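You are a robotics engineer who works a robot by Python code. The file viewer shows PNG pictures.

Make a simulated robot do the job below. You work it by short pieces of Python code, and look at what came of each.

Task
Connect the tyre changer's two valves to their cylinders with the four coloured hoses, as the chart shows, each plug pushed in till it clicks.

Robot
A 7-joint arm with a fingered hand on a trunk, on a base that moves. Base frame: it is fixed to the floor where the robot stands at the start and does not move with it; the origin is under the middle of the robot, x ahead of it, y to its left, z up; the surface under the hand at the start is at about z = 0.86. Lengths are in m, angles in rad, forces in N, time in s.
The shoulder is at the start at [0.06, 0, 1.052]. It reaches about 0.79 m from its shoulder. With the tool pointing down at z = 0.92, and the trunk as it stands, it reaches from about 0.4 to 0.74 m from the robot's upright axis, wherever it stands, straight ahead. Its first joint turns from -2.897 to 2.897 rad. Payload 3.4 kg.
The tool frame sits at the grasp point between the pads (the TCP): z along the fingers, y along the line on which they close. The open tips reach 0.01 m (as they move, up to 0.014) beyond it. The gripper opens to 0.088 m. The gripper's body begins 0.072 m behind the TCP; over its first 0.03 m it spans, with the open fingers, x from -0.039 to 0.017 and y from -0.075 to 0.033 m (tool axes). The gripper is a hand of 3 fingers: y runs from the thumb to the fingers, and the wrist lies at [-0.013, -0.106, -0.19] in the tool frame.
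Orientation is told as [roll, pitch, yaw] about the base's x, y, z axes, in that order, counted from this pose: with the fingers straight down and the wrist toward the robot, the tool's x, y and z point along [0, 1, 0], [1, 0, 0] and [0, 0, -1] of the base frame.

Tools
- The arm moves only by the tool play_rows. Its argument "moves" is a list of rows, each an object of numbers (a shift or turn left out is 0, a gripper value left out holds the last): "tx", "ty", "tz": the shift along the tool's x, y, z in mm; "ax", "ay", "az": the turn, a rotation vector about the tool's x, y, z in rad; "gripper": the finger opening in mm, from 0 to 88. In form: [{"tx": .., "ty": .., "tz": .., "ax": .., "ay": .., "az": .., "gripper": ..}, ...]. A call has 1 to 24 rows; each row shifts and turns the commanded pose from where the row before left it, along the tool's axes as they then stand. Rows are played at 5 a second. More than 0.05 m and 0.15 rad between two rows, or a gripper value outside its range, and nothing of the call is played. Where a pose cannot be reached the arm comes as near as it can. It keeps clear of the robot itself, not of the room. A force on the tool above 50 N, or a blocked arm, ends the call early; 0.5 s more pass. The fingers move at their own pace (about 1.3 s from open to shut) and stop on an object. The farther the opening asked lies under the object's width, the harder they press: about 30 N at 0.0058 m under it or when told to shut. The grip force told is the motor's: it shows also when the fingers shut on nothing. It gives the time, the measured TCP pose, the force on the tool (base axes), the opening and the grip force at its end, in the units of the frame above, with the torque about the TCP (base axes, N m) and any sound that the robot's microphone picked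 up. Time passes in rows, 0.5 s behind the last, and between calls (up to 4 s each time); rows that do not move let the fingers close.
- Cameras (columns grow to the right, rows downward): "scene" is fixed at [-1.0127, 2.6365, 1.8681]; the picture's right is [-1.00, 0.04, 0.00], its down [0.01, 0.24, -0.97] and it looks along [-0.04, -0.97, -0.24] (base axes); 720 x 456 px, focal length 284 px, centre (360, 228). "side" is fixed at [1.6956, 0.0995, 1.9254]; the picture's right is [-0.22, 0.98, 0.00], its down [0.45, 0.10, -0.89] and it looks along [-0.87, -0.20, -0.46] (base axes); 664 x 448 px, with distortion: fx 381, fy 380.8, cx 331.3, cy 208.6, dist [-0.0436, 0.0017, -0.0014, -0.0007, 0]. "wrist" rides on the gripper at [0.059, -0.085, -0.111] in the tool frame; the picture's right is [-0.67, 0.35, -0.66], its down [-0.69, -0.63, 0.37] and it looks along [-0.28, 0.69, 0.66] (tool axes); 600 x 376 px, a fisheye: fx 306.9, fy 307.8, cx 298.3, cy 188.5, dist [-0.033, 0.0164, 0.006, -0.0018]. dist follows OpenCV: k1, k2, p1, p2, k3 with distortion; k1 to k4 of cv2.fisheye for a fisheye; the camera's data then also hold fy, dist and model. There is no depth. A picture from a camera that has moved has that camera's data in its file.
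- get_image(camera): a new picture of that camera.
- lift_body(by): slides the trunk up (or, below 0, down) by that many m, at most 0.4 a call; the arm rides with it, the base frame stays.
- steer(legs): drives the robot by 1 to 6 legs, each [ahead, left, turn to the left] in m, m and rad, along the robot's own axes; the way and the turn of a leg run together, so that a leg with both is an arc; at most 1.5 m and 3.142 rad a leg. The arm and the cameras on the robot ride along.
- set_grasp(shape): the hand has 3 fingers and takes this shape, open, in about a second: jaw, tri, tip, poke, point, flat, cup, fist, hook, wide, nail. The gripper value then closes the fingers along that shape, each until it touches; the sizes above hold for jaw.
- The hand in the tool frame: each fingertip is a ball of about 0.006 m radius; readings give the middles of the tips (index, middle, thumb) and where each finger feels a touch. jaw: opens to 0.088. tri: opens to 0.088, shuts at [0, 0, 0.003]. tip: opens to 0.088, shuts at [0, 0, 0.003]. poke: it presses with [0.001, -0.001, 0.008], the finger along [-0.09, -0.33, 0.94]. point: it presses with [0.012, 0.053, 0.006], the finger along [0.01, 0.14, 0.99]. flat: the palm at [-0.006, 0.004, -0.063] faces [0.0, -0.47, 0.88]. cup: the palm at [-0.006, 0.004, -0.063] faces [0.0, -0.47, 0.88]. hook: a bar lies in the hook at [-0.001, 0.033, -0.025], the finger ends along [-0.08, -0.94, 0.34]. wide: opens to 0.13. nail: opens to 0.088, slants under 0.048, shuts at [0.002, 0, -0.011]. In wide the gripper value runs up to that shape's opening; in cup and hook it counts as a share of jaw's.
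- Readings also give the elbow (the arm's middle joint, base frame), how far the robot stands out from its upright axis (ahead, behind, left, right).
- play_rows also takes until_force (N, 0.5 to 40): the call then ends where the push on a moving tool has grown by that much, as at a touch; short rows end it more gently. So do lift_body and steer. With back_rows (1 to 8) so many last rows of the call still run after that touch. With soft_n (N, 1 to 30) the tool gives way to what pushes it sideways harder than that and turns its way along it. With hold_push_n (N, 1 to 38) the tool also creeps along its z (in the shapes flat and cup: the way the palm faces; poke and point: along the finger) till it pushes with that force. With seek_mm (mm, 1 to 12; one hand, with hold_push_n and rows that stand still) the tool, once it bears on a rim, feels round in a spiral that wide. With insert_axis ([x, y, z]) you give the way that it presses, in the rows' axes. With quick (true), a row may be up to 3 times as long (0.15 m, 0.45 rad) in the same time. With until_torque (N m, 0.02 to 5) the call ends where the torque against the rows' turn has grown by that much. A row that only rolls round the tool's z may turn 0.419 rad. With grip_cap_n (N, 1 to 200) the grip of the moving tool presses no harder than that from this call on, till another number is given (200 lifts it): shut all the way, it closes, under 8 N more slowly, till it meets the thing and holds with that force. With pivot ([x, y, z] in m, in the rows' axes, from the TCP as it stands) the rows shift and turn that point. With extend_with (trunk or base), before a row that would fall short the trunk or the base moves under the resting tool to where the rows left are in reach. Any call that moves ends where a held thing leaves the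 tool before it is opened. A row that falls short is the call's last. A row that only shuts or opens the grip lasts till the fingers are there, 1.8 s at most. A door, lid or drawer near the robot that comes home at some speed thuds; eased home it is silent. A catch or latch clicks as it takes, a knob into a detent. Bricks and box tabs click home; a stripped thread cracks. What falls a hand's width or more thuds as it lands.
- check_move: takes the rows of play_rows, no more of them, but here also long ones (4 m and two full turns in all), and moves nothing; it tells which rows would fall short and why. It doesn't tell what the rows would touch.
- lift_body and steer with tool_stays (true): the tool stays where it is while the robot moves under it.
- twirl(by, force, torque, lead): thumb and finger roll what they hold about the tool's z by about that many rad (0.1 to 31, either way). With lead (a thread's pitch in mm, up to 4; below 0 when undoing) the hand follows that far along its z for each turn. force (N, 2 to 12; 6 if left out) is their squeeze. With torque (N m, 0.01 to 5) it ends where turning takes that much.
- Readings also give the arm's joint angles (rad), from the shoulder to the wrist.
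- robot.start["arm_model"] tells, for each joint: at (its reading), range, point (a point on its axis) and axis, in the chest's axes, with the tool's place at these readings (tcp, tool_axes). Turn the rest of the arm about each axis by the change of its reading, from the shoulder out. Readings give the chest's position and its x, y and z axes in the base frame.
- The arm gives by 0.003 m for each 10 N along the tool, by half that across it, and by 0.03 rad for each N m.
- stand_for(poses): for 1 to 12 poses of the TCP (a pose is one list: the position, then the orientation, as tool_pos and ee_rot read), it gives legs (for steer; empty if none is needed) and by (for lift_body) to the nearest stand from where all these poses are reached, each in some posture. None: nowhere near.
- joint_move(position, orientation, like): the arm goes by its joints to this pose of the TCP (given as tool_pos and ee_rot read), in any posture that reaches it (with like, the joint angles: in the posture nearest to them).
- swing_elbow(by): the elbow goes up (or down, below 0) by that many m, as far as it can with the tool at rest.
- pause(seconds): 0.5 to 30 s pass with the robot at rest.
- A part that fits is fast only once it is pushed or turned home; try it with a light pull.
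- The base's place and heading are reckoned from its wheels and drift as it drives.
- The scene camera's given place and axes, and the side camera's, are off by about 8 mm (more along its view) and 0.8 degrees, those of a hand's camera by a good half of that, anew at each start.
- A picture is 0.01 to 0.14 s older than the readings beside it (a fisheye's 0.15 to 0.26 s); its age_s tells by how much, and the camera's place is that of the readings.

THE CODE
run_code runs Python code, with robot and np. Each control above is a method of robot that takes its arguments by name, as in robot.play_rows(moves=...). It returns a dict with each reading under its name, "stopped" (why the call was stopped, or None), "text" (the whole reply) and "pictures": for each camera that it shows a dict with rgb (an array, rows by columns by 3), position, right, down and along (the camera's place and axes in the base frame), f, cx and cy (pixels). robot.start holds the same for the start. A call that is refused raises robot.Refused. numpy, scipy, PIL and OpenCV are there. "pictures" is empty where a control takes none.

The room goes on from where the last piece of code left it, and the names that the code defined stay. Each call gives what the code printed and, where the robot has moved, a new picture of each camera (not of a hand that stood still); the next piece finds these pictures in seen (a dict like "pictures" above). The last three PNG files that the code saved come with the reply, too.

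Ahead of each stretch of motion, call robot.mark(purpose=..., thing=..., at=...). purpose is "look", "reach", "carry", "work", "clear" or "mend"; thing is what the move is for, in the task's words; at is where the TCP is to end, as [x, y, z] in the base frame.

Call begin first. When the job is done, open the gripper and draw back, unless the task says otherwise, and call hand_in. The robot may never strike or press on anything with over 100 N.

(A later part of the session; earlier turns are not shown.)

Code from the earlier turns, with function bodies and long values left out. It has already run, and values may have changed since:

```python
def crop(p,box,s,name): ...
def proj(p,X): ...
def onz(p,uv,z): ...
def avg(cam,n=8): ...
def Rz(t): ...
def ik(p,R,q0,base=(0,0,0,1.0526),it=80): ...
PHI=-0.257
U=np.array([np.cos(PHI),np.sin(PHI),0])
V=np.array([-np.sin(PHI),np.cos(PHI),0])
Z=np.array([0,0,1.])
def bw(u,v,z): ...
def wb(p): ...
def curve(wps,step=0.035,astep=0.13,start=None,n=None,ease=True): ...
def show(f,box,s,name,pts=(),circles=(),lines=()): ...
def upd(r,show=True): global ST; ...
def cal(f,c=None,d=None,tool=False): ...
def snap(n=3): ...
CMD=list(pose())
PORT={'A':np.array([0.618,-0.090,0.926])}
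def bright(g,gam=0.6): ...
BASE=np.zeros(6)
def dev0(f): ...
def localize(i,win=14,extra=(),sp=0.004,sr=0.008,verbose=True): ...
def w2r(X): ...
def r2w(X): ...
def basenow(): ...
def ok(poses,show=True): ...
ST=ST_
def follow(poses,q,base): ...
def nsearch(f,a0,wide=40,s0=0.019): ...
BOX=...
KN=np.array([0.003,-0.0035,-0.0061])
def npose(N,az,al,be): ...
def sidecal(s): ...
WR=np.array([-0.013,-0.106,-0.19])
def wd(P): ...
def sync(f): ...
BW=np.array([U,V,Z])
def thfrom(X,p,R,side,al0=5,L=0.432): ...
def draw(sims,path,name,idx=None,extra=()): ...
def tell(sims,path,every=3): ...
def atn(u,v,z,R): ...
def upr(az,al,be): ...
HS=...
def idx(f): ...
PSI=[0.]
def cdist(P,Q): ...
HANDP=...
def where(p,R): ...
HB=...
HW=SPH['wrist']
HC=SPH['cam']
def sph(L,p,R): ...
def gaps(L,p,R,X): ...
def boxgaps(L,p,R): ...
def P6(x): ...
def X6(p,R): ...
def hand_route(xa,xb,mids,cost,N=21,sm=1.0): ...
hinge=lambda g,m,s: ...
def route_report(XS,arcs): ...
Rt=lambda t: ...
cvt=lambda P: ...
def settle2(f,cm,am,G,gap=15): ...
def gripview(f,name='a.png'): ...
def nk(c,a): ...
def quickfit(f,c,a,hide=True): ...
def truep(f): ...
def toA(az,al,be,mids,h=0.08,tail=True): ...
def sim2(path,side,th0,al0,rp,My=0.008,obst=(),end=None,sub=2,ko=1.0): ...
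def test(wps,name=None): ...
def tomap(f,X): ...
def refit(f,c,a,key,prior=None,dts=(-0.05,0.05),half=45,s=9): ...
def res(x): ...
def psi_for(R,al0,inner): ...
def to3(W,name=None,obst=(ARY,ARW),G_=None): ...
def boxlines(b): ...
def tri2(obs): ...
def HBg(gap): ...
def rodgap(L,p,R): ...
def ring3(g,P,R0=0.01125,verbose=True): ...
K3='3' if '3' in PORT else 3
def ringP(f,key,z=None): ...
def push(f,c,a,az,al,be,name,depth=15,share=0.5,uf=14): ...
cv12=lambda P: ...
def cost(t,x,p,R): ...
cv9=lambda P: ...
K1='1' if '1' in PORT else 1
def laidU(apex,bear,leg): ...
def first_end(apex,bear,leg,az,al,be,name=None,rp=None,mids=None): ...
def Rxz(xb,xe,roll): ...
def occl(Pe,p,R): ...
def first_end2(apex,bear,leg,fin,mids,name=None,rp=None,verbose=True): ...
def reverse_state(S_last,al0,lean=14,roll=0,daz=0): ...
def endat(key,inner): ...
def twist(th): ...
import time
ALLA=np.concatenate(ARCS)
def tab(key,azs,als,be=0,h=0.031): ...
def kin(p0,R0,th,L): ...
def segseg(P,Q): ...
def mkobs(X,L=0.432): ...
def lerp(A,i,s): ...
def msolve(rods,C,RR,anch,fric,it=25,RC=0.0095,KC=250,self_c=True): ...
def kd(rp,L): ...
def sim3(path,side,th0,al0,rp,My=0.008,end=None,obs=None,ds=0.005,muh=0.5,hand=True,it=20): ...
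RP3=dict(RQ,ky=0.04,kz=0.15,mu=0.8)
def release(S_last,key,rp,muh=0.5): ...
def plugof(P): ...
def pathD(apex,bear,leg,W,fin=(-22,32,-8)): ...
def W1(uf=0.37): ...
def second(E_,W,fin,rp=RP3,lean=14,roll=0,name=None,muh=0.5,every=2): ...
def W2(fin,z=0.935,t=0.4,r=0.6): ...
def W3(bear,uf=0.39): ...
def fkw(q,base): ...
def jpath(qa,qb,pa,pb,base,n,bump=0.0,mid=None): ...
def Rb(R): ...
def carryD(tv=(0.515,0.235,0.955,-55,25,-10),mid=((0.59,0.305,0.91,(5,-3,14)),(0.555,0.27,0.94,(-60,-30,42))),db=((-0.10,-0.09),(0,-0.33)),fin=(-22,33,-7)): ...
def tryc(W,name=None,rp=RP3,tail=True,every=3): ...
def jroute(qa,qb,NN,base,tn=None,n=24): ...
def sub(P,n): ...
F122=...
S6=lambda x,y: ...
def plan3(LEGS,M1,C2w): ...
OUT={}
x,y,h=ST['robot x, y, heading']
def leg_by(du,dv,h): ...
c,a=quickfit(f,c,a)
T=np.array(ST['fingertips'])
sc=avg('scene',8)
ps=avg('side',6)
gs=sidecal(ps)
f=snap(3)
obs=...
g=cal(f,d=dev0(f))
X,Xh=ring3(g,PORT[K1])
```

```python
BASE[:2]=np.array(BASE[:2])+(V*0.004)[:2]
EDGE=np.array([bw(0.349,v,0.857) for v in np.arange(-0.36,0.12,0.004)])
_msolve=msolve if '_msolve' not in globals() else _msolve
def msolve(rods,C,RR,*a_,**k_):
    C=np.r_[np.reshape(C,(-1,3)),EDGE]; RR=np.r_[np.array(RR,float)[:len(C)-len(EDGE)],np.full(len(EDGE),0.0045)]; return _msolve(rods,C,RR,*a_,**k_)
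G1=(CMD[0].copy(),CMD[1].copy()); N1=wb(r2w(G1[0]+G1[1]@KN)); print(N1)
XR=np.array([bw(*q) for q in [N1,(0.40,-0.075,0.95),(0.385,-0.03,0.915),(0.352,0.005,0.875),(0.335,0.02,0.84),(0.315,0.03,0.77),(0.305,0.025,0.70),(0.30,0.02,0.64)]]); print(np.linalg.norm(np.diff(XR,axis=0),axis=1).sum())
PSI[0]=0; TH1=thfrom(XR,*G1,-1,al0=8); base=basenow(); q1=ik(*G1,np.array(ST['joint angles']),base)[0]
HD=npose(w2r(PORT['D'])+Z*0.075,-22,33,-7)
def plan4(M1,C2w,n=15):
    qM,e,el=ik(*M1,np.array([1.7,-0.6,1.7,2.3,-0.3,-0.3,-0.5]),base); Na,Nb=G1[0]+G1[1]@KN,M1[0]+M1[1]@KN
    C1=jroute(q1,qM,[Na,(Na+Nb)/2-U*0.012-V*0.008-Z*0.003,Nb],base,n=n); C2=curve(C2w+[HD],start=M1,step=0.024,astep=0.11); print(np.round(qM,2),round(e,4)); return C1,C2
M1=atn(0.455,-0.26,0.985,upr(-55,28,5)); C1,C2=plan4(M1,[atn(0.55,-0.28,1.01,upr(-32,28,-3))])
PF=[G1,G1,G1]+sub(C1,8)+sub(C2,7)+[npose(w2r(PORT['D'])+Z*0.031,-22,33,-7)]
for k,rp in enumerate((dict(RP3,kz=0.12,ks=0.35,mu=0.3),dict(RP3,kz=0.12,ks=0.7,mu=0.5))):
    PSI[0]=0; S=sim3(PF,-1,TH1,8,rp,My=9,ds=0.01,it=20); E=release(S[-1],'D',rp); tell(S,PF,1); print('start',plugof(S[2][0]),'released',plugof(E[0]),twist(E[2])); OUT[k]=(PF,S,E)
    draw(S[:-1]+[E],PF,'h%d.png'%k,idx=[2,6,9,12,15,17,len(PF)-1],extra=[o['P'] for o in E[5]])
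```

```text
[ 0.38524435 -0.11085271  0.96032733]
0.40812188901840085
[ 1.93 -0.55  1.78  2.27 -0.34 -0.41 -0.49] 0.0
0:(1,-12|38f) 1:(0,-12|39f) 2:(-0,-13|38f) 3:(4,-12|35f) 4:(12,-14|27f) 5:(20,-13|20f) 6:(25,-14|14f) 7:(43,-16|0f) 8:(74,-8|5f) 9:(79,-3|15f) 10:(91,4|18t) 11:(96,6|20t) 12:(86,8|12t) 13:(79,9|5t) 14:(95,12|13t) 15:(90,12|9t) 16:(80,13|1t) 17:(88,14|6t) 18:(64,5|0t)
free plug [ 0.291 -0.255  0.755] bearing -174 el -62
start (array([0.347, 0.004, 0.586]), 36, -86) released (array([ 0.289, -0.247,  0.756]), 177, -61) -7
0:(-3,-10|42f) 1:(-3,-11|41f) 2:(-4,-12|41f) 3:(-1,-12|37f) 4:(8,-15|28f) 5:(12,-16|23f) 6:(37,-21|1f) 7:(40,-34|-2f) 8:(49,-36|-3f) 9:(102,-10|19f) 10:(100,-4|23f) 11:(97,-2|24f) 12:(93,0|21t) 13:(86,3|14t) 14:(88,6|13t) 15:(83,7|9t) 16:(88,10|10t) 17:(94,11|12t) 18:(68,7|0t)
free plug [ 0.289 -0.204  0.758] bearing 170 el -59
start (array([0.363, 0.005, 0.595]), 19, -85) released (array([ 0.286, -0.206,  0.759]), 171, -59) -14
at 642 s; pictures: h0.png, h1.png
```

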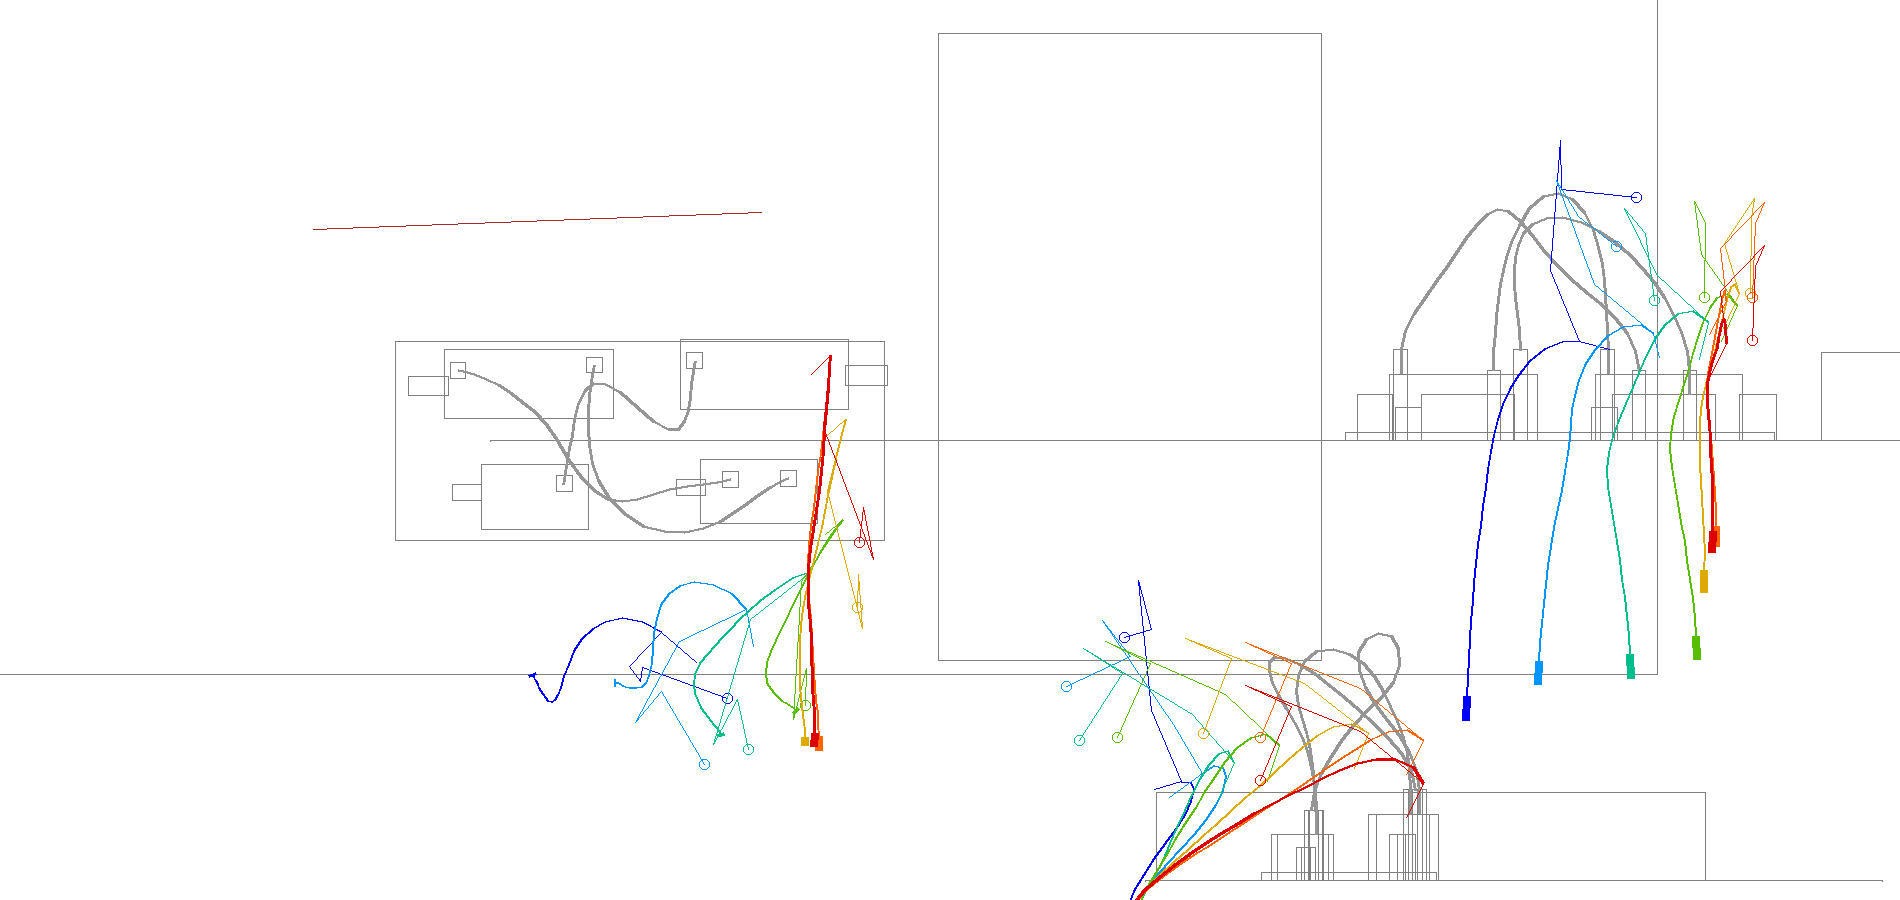

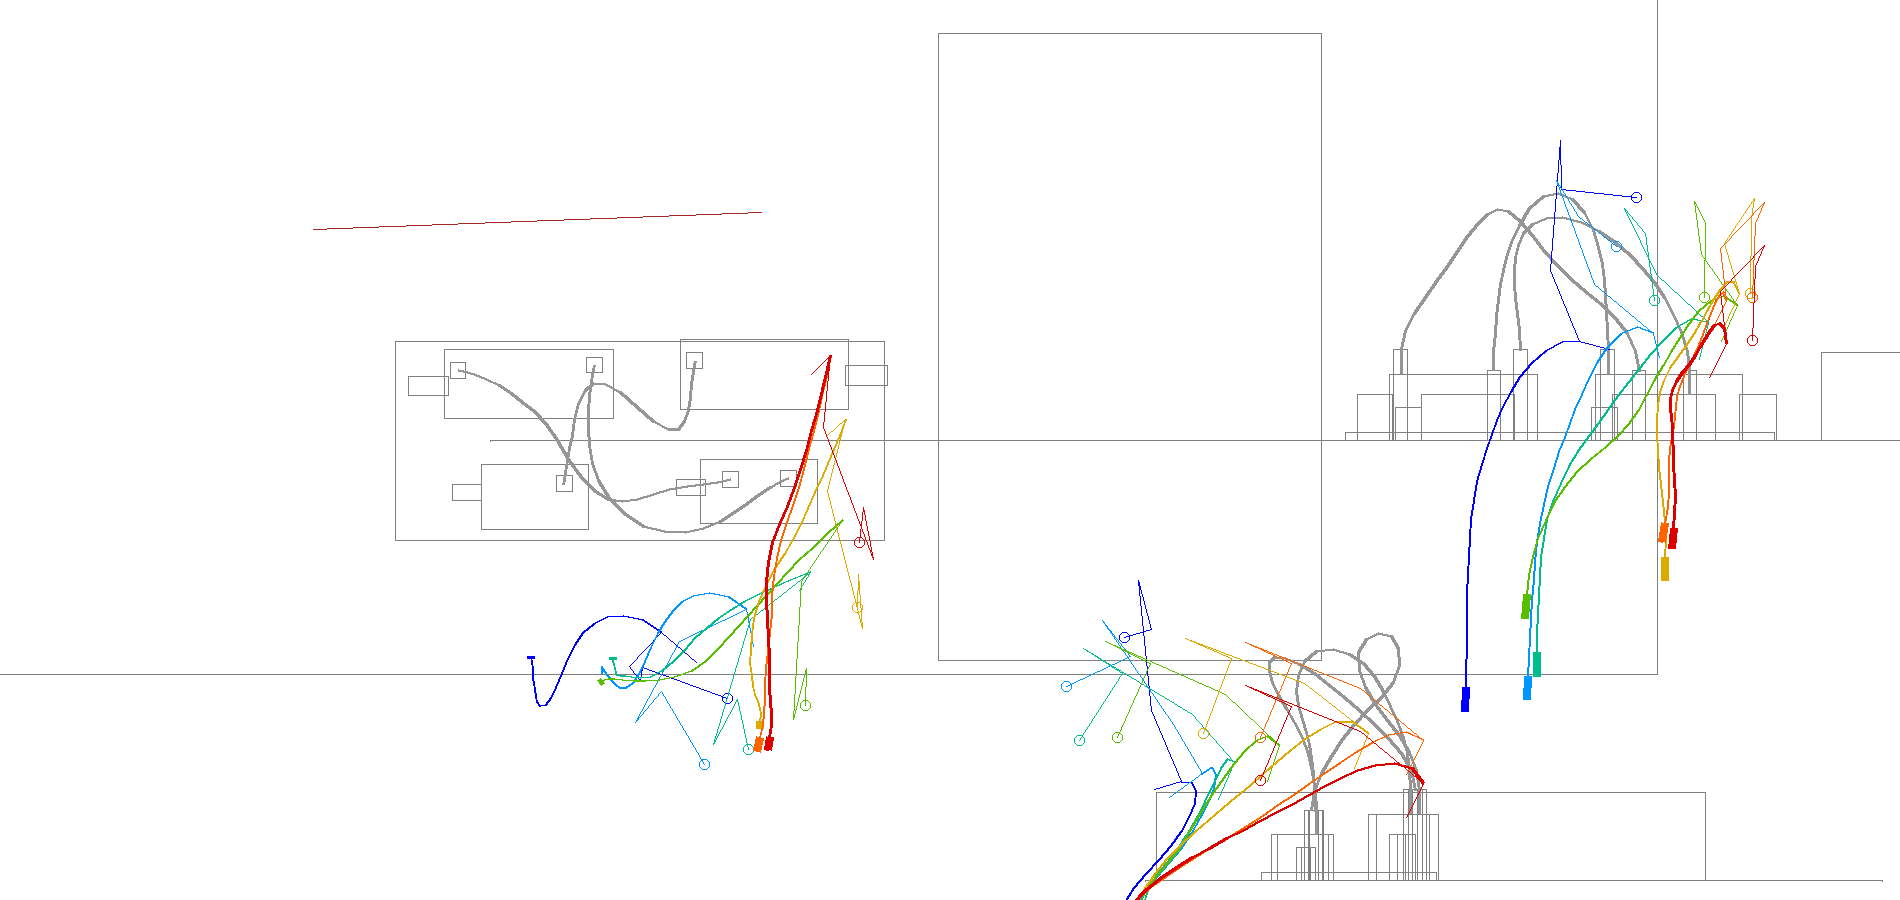

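```python
print([(np.round(x,4).tolist(),r) for x,r in HB]); print([(np.round(x,4).tolist(),r) for x,r in HS]); print(HANDP)
gt=cal(f,tool=True)
def caps(P,Rr,st=0.004):
    out=[]
    for (a_,ra),(b_,rb) in zip(zip(P[:-1],Rr[:-1]),zip(P[1:],Rr[1:])):
        n=max(1,int(np.linalg.norm(np.subtract(b_,a_))/st)); out+=[(np.array(a_)+(np.array(b_)-a_)*t,ra+(rb-ra)*t) for t in np.arange(n+1)/n]
    return out
IDX=caps([(0.005,0.012,-0.014),(0.004,0.020,-0.022),(0.004,0.029,-0.042),(0.002,0.024,-0.07)],[0.0055,0.007,0.008,0.011])
MID=caps([(-0.007,-0.001,-0.0487),(-0.008,0.008,-0.033),(-0.011,0.027,-0.04),(-0.014,0.024,-0.07)],[0.006,0.006,0.008,0.011])
THB=caps([(0.003,-0.016,-0.013),(0.002,-0.028,-0.022),(0.001,-0.034,-0.05),(-0.003,-0.03,-0.075)],[0.0055,0.008,0.011,0.018])
BOD=caps([(-0.011,0.005,-0.087),(-0.011,-0.048,-0.087),(-0.011,-0.055,-0.115),(-0.013,-0.08,-0.145),(-0.013,-0.106,-0.19)],[0.028,0.029,0.035,0.045,0.05],0.012)
HS_old=HS; HS=IDX+MID+THB+BOD+[(np.array(x),r) for x,r in HC]; print(len(HS))
show(bright(gt,0.7),(230,110,470,350),4,'a.png',circles=[(x,r) for x,r in (IDX+MID+THB)[::2]])
```

```text
[([0.002, 0.0065, -0.011], 0.006), ([0.003, 0.016, -0.02], 0.007), ([0.004, 0.026, -0.036], 0.009), ([0.004, 0.028, -0.052], 0.01), ([0.002, -0.0065, -0.012], 0.006), ([0.002, -0.02, -0.018], 0.008), ([-0.009, 0.028, -0.048], 0.011), ([-0.008, 0.014, -0.04], 0.009), ([-0.004, 0.022, -0.068], 0.018), ([-0.011, 0.005, -0.087], 0.028), ([-0.011, -0.048, -0.087], 0.029), ([-0.011, -0.055, -0.115], 0.035), ([0.002, -0.03, -0.03], 0.013), ([0.0, -0.033, -0.055], 0.018)]
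[([0.06, -0.092, -0.12], 0.021), ([0.06, -0.108, -0.142], 0.021), ([0.04, -0.11, -0.15], 0.018), ([-0.011, 0.005, -0.087], 0.028), ([-0.011, -0.048, -0.087], 0.029), ([-0.011, -0.055, -0.115], 0.035), ([-0.013, -0.08, -0.145], 0.045), ([-0.013, -0.106, -0.19], 0.055), ([0.002, -0.03, -0.03], 0.013), ([0.0, -0.033, -0.055], 0.018), ([0.004, 0.027, -0.035], 0.011), ([0.0, 0.025, -0.06], 0.014), ([0.02, -0.1, -0.15], 0.018), ([0.002, -0.02, -0.018], 0.009), ([0.003, 0.016, -0.02], 0.008), ([-0.008, 0.01, -0.05], 0.013), ([-0.013, -0.14, -0.24], 0.045)]
{'nail': array([ 0.003 , -0.0035, -0.0061]), 'idx1': (0.003, 0.02, -0.022), 'idx2': (0.004, 0.03, -0.045), 'knuck': (-0.003, 0.022, -0.075), 'body': (-0.011, -0.01, -0.087), 'thumb': (0.002, -0.03, -0.03), 'wr0': (-0.013, -0.08, -0.145), 'wrist': (np.float64(-0.013), np.float64(-0.106), np.float64(-0.19)), 'cam': (0.06, -0.092, -0.12), 'camb': (0.06, -0.108, -0.142)}
75
at 642 s; pictures: a.png
```

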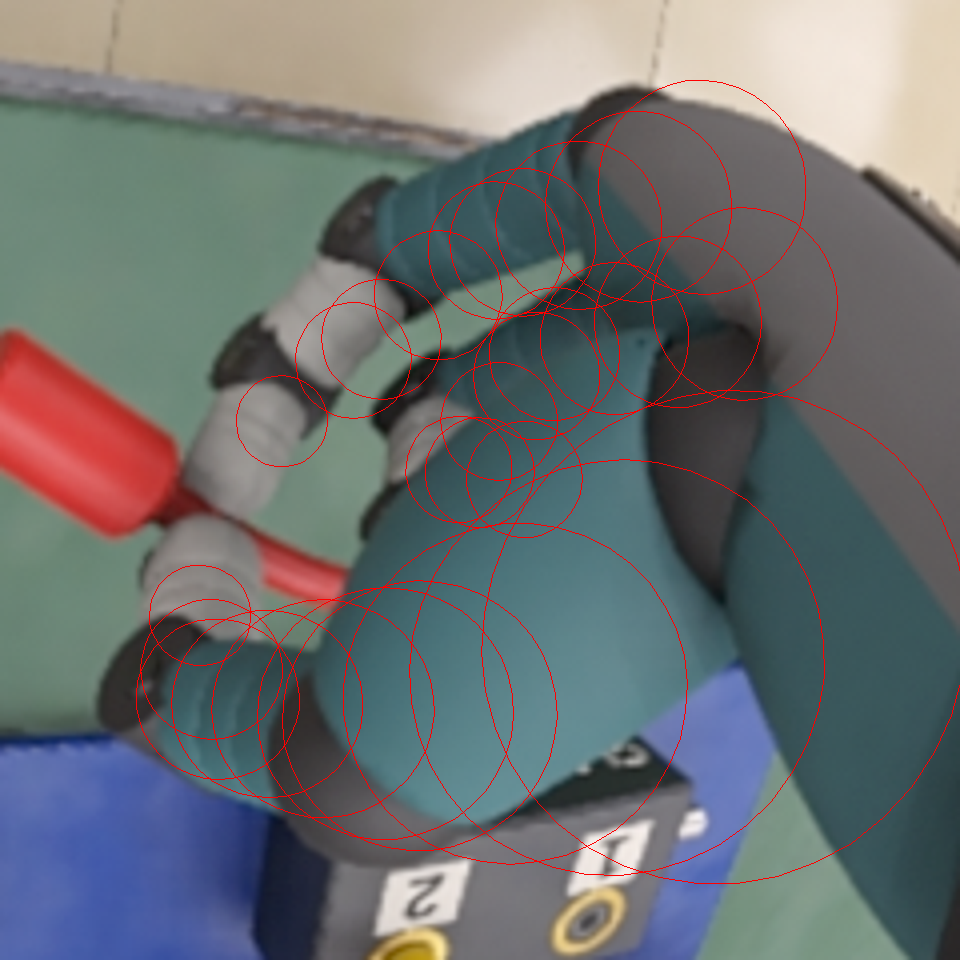

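```python
IDX=caps([(0.005,0.013,-0.013),(0.005,0.024,-0.019),(0.005,0.033,-0.039),(0.003,0.029,-0.067)],[0.0055,0.007,0.0075,0.011]); HS=IDX+MID+THB+BOD+[(np.array(x),r) for x,r in HC]
HBf=IDX[::2]+MID[::3]+THB[::2]+BOD[:6]
for fin in ((-10,42,-8),(5,42,-8),(20,45,-8),(35,45,-8),(50,45,-8),(20,45,0),(20,38,0),(35,38,0),(60,35,0),(75,35,-5)):
    w=npose(w2r(PORT['D'])+Z*0.031,*fin); out=[]
    for seed in ([2.4,-0.9,2.0,1.5,1.9,1.0,-2.5],):
        q,e,el=ik(*w,np.array(seed),base); out.append((np.round(q,2).tolist(),round(e,4)))
    print(fin,out,'b%d c%d w%d'%tuple(boxgaps(L,*w).min()*1e3 for L in (HB[2:],HC,HW)),np.round(wb(r2w(w[0]+w[1]@WR)),2),wd([w]))
```

```text
(-10, 42, -8) [([2.86, -1.27, 1.92, 1.13, 2.29, 1.27, -2.58], np.float64(0.0001))] b29 c32 w63 [ 0.48 -0.34  1.08] [520]
(5, 42, -8) [([2.86, -1.47, 1.64, 1.1, 2.56, 1.55, -2.59], np.float64(0.0272))] b29 c10 w57 [ 0.5  -0.38  1.08] [556]
(20, 45, -8) [([2.86, -1.47, 1.62, 1.09, 2.52, 1.7, -2.67], np.float64(0.0635))] b29 c15 w61 [ 0.54 -0.4   1.08] [604]
(35, 45, -8) [([2.86, -1.47, 1.6, 1.08, 2.48, 1.84, -2.8], np.float64(0.0966))] b29 c15 w61 [ 0.58 -0.42  1.08] [648]
(50, 45, -8) [([2.86, -1.47, 1.51, 0.94, 2.49, 2.01, -2.91], np.float64(0.1396))] b29 c15 w61 [ 0.63 -0.43  1.08] [691]
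(20, 45, 0) [([2.86, -1.47, 1.32, 1.05, 2.73, 1.84, -2.7], np.float64(0.0725))] b29 c28 w73 [ 0.56 -0.4   1.1 ] [616]
(20, 38, 0) [([2.86, -1.47, 1.62, 1.09, 2.49, 1.73, -2.89], np.float64(0.0625))] b29 c13 w62 [ 0.54 -0.4   1.08] [602]
(35, 38, 0) [([2.86, -1.47, 1.61, 1.09, 2.45, 1.86, -3.0], np.float64(0.096))] b29 c13 w62 [ 0.58 -0.42  1.08] [646]
(60, 35, 0) [([2.86, -1.47, 1.61, 1.07, 2.39, 2.01, -3.0], np.float64(0.1692))] b29 c6 w56 [ 0.65 -0.44  1.08] [716]
(75, 35, -5) [([2.86, -1.47, 1.67, 0.99, 2.31, 2.01, -3.0], np.float64(0.2068))] b28 c-1 w49 [ 0.69 -0.43  1.07] [755]
at 642 s; pictures: none, as the robot has not moved
```

```python
def runX(W,fin,name=None,rps=None):
    P=curve(W+[npose(w2r(PORT['D'])+Z*0.07,*fin),npose(w2r(PORT['D'])+Z*0.04,*fin)],start=G1,step=0.03,astep=0.17); PF=[G1,G1]+P
    for k,rp in enumerate(rps or (dict(RP3,kz=0.12,ks=0.35,mu=0.3),dict(RP3,kz=0.12,ks=0.7,mu=0.5))):
        PSI[0]=0; S=sim3(PF,-1,TH1,8,rp,My=9,ds=0.006,it=20); print(' '.join('(%.0f,%.0f)'%tuple(s[1]) for s in S),plugof(S[-1][0]))
        if name and k==0: draw(S,PF,name,extra=[o['P'] for o in S[-1][5]])
    Q=follow(P,q1,base); print(None if Q is None else np.round(Q[::3],2)); return P,S
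t0=time.time()
PX,SX=runX([atn(0.41,-0.22,0.97,upr(-25,60,25)),atn(0.50,-0.28,1.0,upr(-15,48,0))],(-12,42,-8),'x1.png'); print(time.time()-t0)
```

```text
(1,-12) (0,-12) (-6,-16) (-11,-22) (-19,-27) (-32,-28) (-55,-30) (-60,-23) (-75,-19) (-104,-10) (-109,1) (-114,7) (-93,12) (-93,20) (-94,29) (-75,34) (40,21) (array([ 0.293, -0.26 ,  0.781]), 174, -52)
(-3,-10) (-3,-11) (-4,-12) (-6,-12) (-8,-13) (-10,-14) (-13,-14) (-28,-19) (-61,-28) (-77,-25) (-86,-17) (-115,-12) (-127,-5) (-150,4) (-162,12) (-154,18) (-137,21) (array([ 0.393, -0.207,  0.707]), 6, -59)
[[ 1.93 -0.42  1.97  1.93  0.58  0.94 -2.66]
 [ 2.3  -0.36  2.02  1.95  0.89  0.96 -2.83]
 [ 2.69 -0.48  2.14  1.81  1.3   1.11 -2.88]
 [ 2.86 -0.7   2.24  1.57  1.66  1.15 -2.77]
 [ 2.86 -1.09  2.02  1.18  2.05  1.22 -2.55]]
17.740358591079712
at 642 s; pictures: x1.png
```

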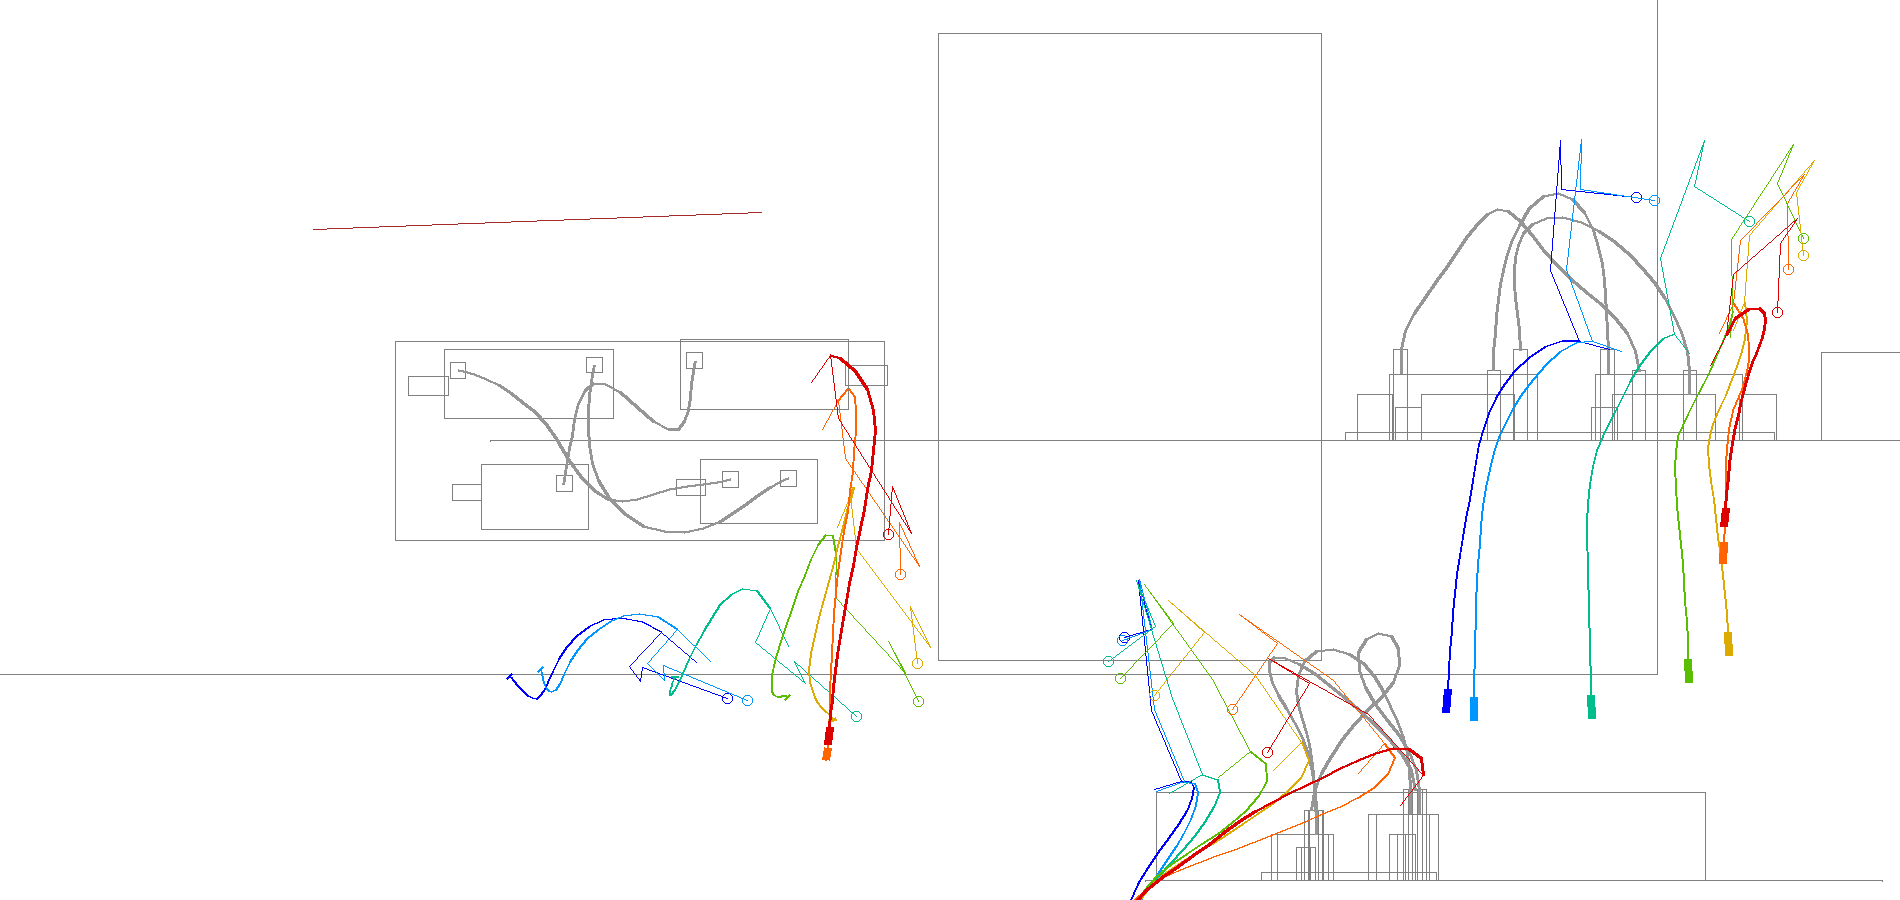

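```python
BOXb=dict(BOX); 
def floorfn(P):
    Q=P@BW.T; rad=np.full(len(P),0.0035); rad[-2:]=0.007; pen=np.full(len(P),-9.); nrm=np.zeros((len(P),3))
    for b,bx_ in BOX.items():
        if b in('s12','s34'): continue
        if b=='bench':
            m=(Q[:,0]>0.352)&(Q[:,2]>0.84); pp=np.where(m,rad+0.86-Q[:,2],-9); k=pp>pen; pen[k]=pp[k]; nrm[k]=[0,0,1]; continue
        lo,hi=np.array(bx_).T.copy(); lo[2]=0.85 if b not in('rAB','rCD') else lo[2]
        d=np.maximum(lo-Q,0)*-1+np.maximum(Q-hi,0); n=np.linalg.norm(d,axis=1); ins=n<1e-9
        f=np.c_[Q-lo,hi-Q]; f[:,2]=9; j=f.argmin(1); nn=np.where(ins[:,None],np.r_[-np.eye(3),np.eye(3)][j],d/np.maximum(n,1e-9)[:,None]); pp=np.where(ins,rad+f.min(1),rad-n)
        m=pp>pen; pen[m]=pp[m]; nrm[m]=nn[m]
    return pen,nrm@BW
def msolve(rods,C,RR,*a_,**k_):
    Q=rods[0]['P']@BW.T; v0=Q[np.argmin(np.hypot(Q[:,0]-0.35,Q[:,2]-0.86)),1]; E=np.array([bw(0.36,v,0.846) for v in v0+np.arange(-0.07,0.07,0.001)])
    C=np.r_[np.reshape(C,(-1,3)),E]; RR=np.r_[np.array(RR,float)[:len(C)-len(E)],np.full(len(E),0.0145)]; return _msolve(rods,C,RR,*a_,**k_)
RPS=(dict(RP3,kz=0.12,ks=0.35,mu=0.3),dict(RP3,kz=0.12,ks=0.7,mu=0.5))
t0=time.time()
PX,SX=runX([atn(0.41,-0.22,0.97,upr(-25,60,25)),atn(0.50,-0.28,1.0,upr(-15,48,0))],(-12,42,-8),'x1.png',RPS[:1])
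PF=[G1,G1]+sub(C1,8)+sub(C2,7)+[npose(w2r(PORT['D'])+Z*0.04,-22,33,-7)]
for k,rp in enumerate(RPS):
    PSI[0]=0; S=sim3(PF,-1,TH1,8,rp,My=9,ds=0.006,it=20); print(' '.join('(%.0f,%.0f)'%tuple(s[1]) for s in S),plugof(S[-1][0]))
    draw(S,PF,'h%d.png'%k,extra=[o['P'] for o in S[-1][5]])
print(time.time()-t0)
```

```text
(-1,-12) (-2,-12) (-2,-13) (-2,-13) (-4,-14) (-6,-14) (-10,-15) (-12,-15) (-17,-14) (-24,-11) (-30,-5) (-40,-5) (-32,-2) (-40,0) (-22,8) (-14,4) (-11,3) (array([ 0.46 , -0.332,  0.867]), 173, 0)
[[ 1.93 -0.42  1.97  1.93  0.58  0.94 -2.66]
 [ 2.3  -0.36  2.02  1.95  0.89  0.96 -2.83]
 [ 2.69 -0.48  2.14  1.81  1.3   1.11 -2.88]
 [ 2.86 -0.7   2.24  1.57  1.66  1.15 -2.77]
 [ 2.86 -1.09  2.02  1.18  2.05  1.22 -2.55]]
(-1,-12) (-2,-12) (2,-13) (11,-14) (19,-14) (28,-12) (28,-12) (31,-8) (31,-8) (30,-8) (30,-8) (30,-8) (30,-8) (30,-8) (30,-6) (31,-7) (28,-4) (26,0) (array([ 0.398, -0.316,  0.872]), -122, -28)
(-5,-12) (-5,-12) (-1,-12) (5,-13) (12,-14) (20,-14) (26,-14) (25,-15) (30,-8) (31,-7) (31,-7) (31,-7) (31,-7) (31,-5) (31,-6) (28,3) (27,3) (25,2) (array([ 0.442, -0.327,  0.876]), -121, -51)
31.30489468574524
at 642 s; pictures: x1.png, h0.png, h1.png
```

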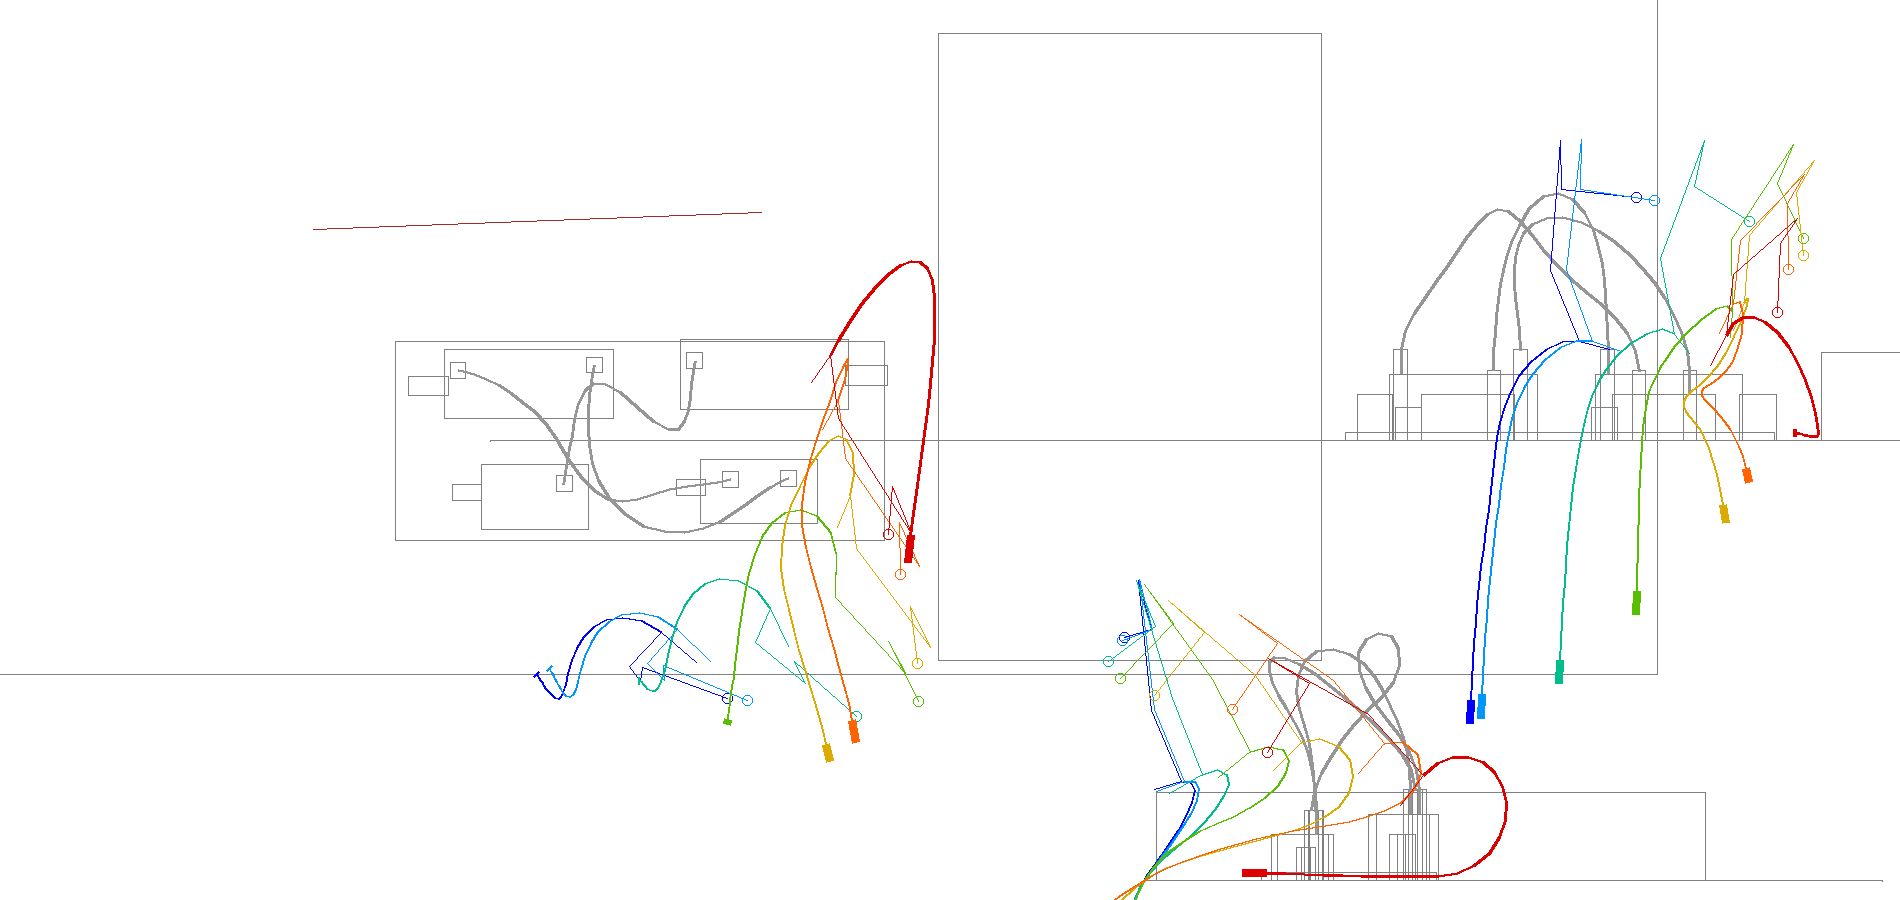

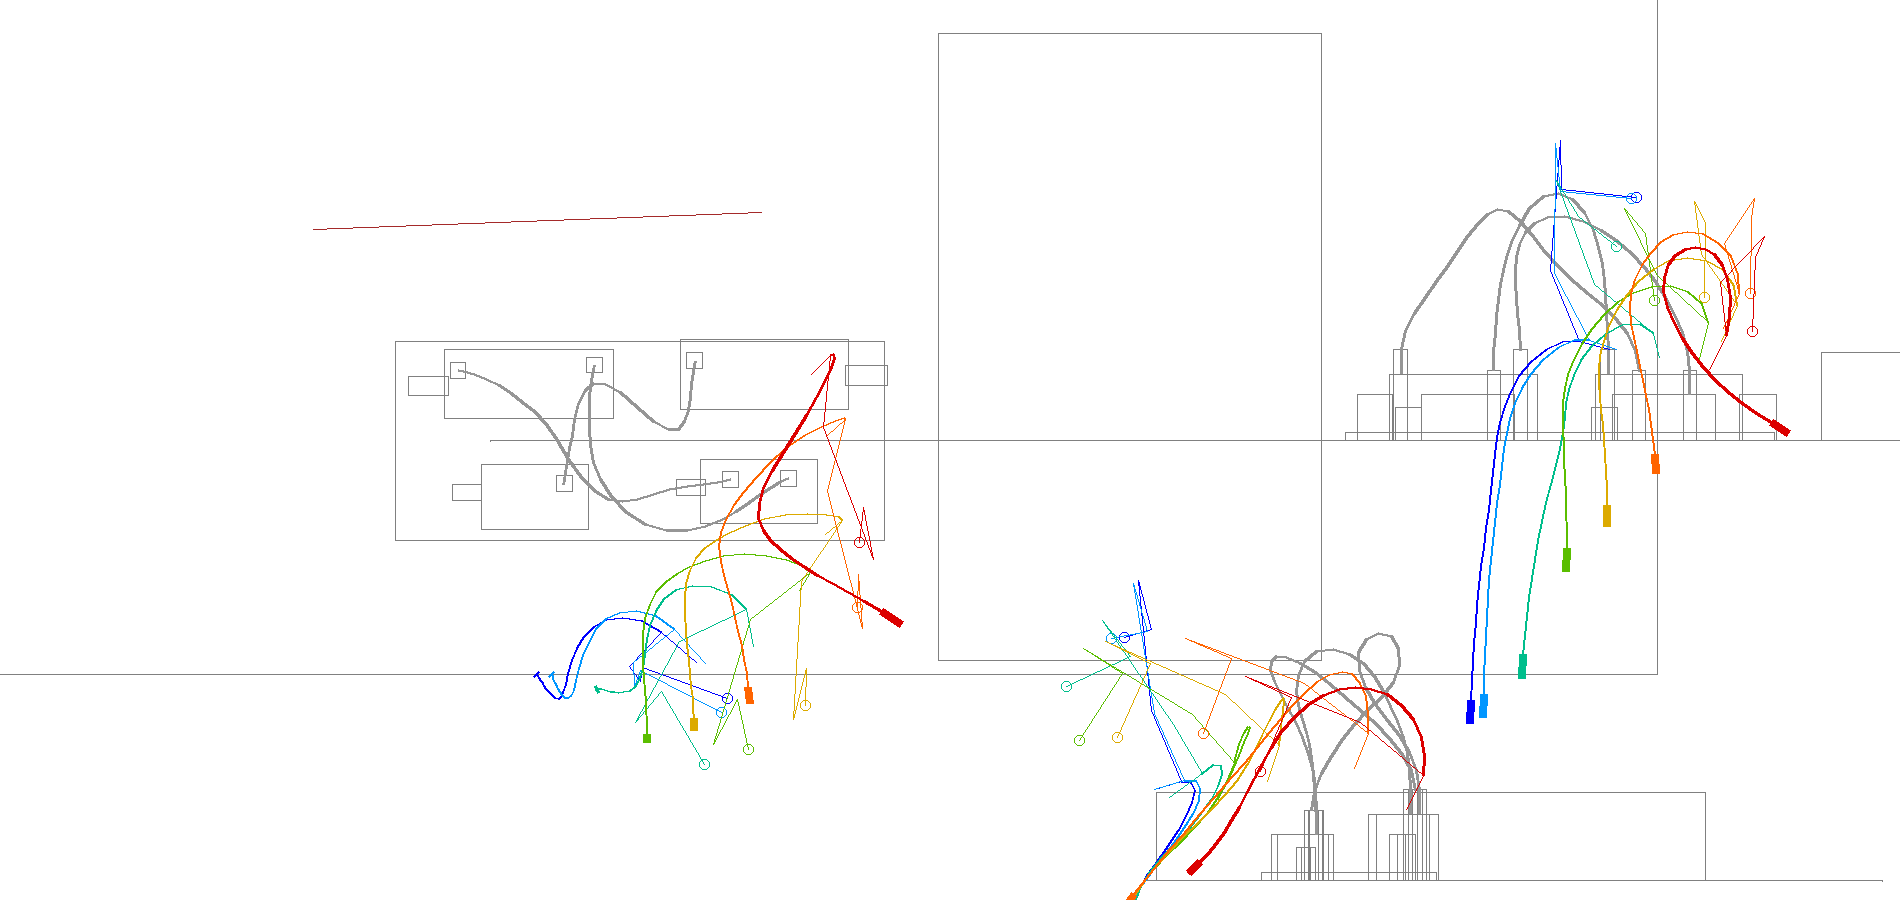

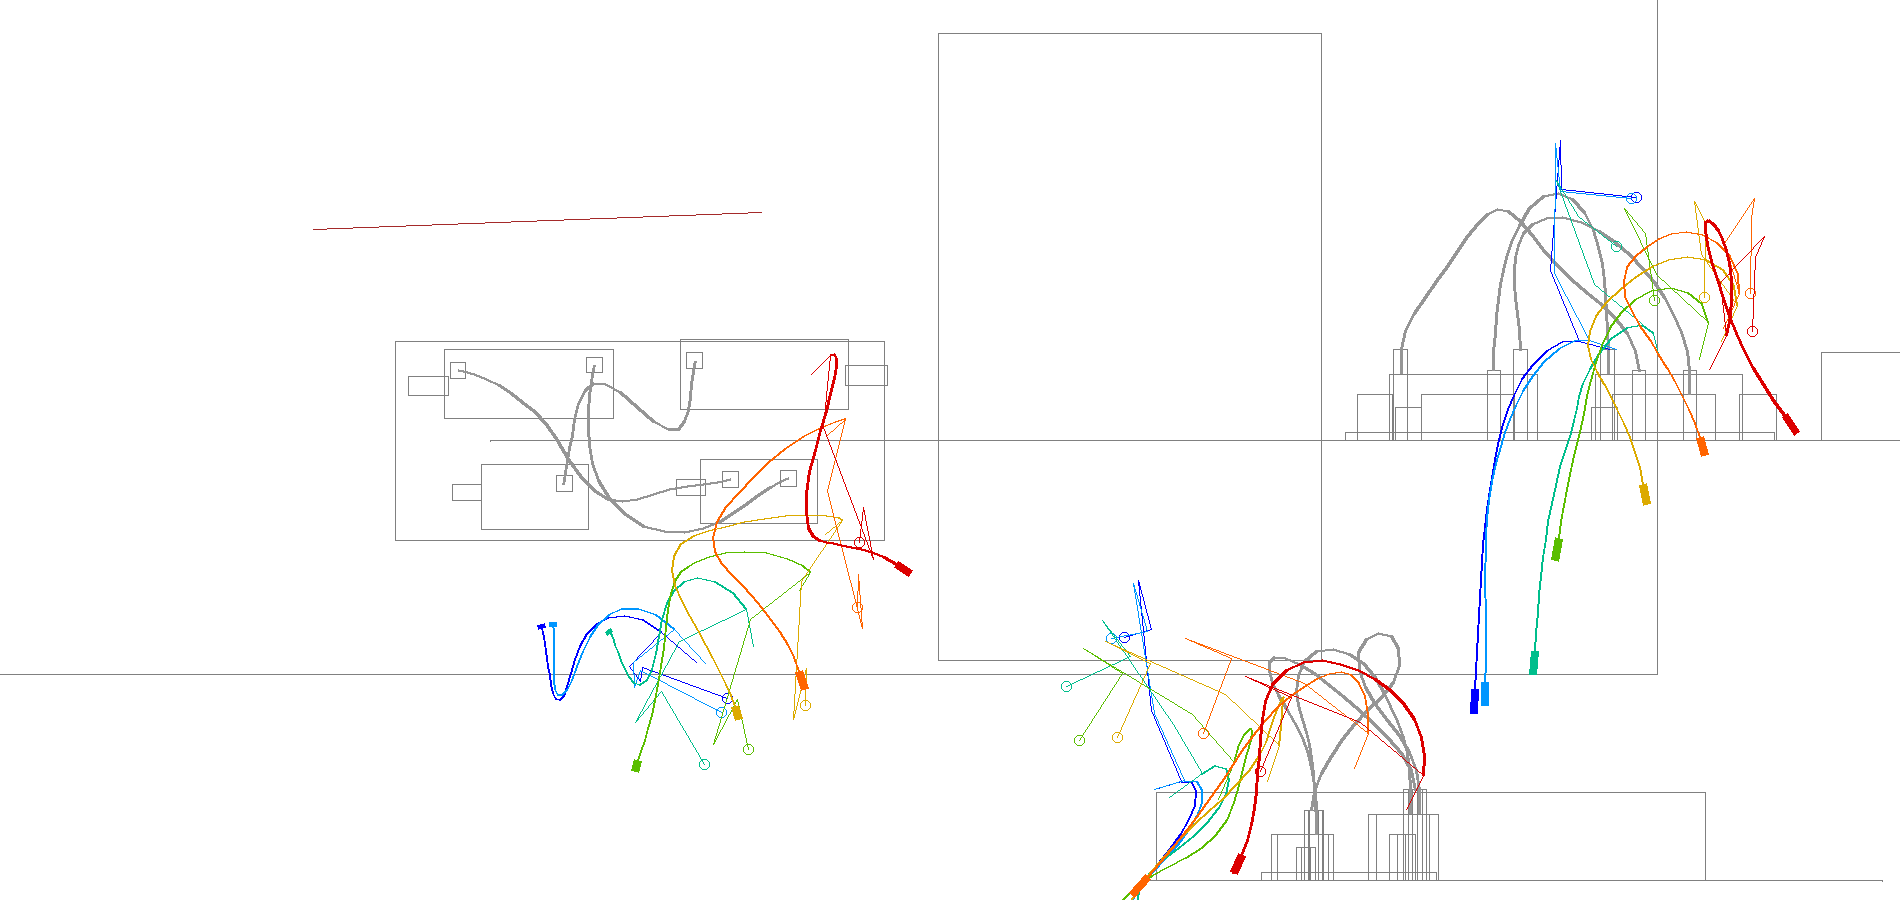

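```python
M1=atn(0.445,-0.26,0.985,upr(-53,27,3)); C1,C2=plan4(M1,[atn(0.50,-0.28,1.0,upr(-38,27,-3)),atn(0.57,-0.277,1.01,upr(-27,30,-6))],n=17)
C1e=curve(sub(C1,6)[1:],start=G1,step=0.016,astep=0.11)
for w in (C1e+C2)[::2]: print(np.round(X6(*w),3),'box',int(boxgaps(HBf+HC+HW,*w).min()*1e3),'arch',int(gaps(HBf+HC+HW,*w,ALLA).min()*1e3),wd([w]))
print(len(C1e),len(C2),ok(C1e),ok(sub(C1e,15)+sub(C2,8)+[npose(w2r(PORT['D'])+Z*0.028,-22,33,-7)]))
print(np.round(follow(C1e+C2,q1,base)[::3],2))
```

```text
[ 1.88 -0.57  1.72  2.33 -0.32 -0.49 -0.49] 0.0
[  0.386  -0.114   0.961 -31.52   78.9    42.8  ] box 83 arch 79 [385]
[  0.388  -0.129   0.962 -40.697  74.5    48.5  ] box 82 arch 81 [373]
[  0.391  -0.144   0.963 -49.363  67.5    53.2  ] box 80 arch 82 [366]
[  0.395  -0.16    0.965 -55.405  54.8    54.8  ] box 80 arch 83 [355]
[  0.399  -0.177   0.967 -60.575  40.6    52.8  ] box 82 arch 84 [344]
[  0.404  -0.195   0.97  -62.291  30.1    44.8  ] box 80 arch 83 [326]
[  0.411  -0.213   0.973 -64.242  23.5    35.4  ] box 74 arch 72 [313]
[  0.421  -0.231   0.977 -62.023  22.6    23.5  ] box 72 arch 60 [299]
[  0.434  -0.248   0.982 -57.683  24.6    11.8  ] box 74 arch 49 [293]
[  0.445  -0.26    0.985 -53.     27.      3.   ] box 73 arch 45 [292]
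[  0.474  -0.274   0.994 -45.128  27.2    -0.1  ] box 68 arch 31 [316]
[  0.515  -0.281   1.003 -35.539  27.7    -3.6  ] box 73 arch 25 [359]
[  0.559  -0.279   1.01  -28.866  29.5    -5.5  ] box 70 arch 38 [408]
[  0.601  -0.269   1.008 -24.527  31.5    -6.5  ] box 71 arch 49 [453]
[  0.632  -0.261   1.002 -22.     33.     -7.   ] box 70 arch 62 [486]
19 10 True True
[[ 1.86 -0.44  1.95  1.93  0.53  0.92 -2.58]
 [ 1.7  -0.52  1.79  2.    0.51  0.76 -2.31]
 [ 1.61 -0.66  1.69  2.06  0.56  0.62 -2.07]
 [ 1.57 -0.76  1.64  2.15  0.66  0.41 -1.91]
 [ 1.59 -0.73  1.65  2.24  0.8   0.12 -1.83]
 [ 1.85 -0.31  1.91  2.32  0.69 -0.32 -1.79]
 [ 2.31 -0.19  2.24  2.33  0.15 -0.46 -1.27]
 [ 2.72 -0.3   2.45  2.15 -0.57 -0.59 -0.65]
 [ 2.86 -0.52  2.48  1.82 -0.96 -0.71 -0.18]
 [ 2.86 -0.81  2.37  1.45 -1.07 -0.82  0.18]]
at 642 s; pictures: scene, wrist, side
```

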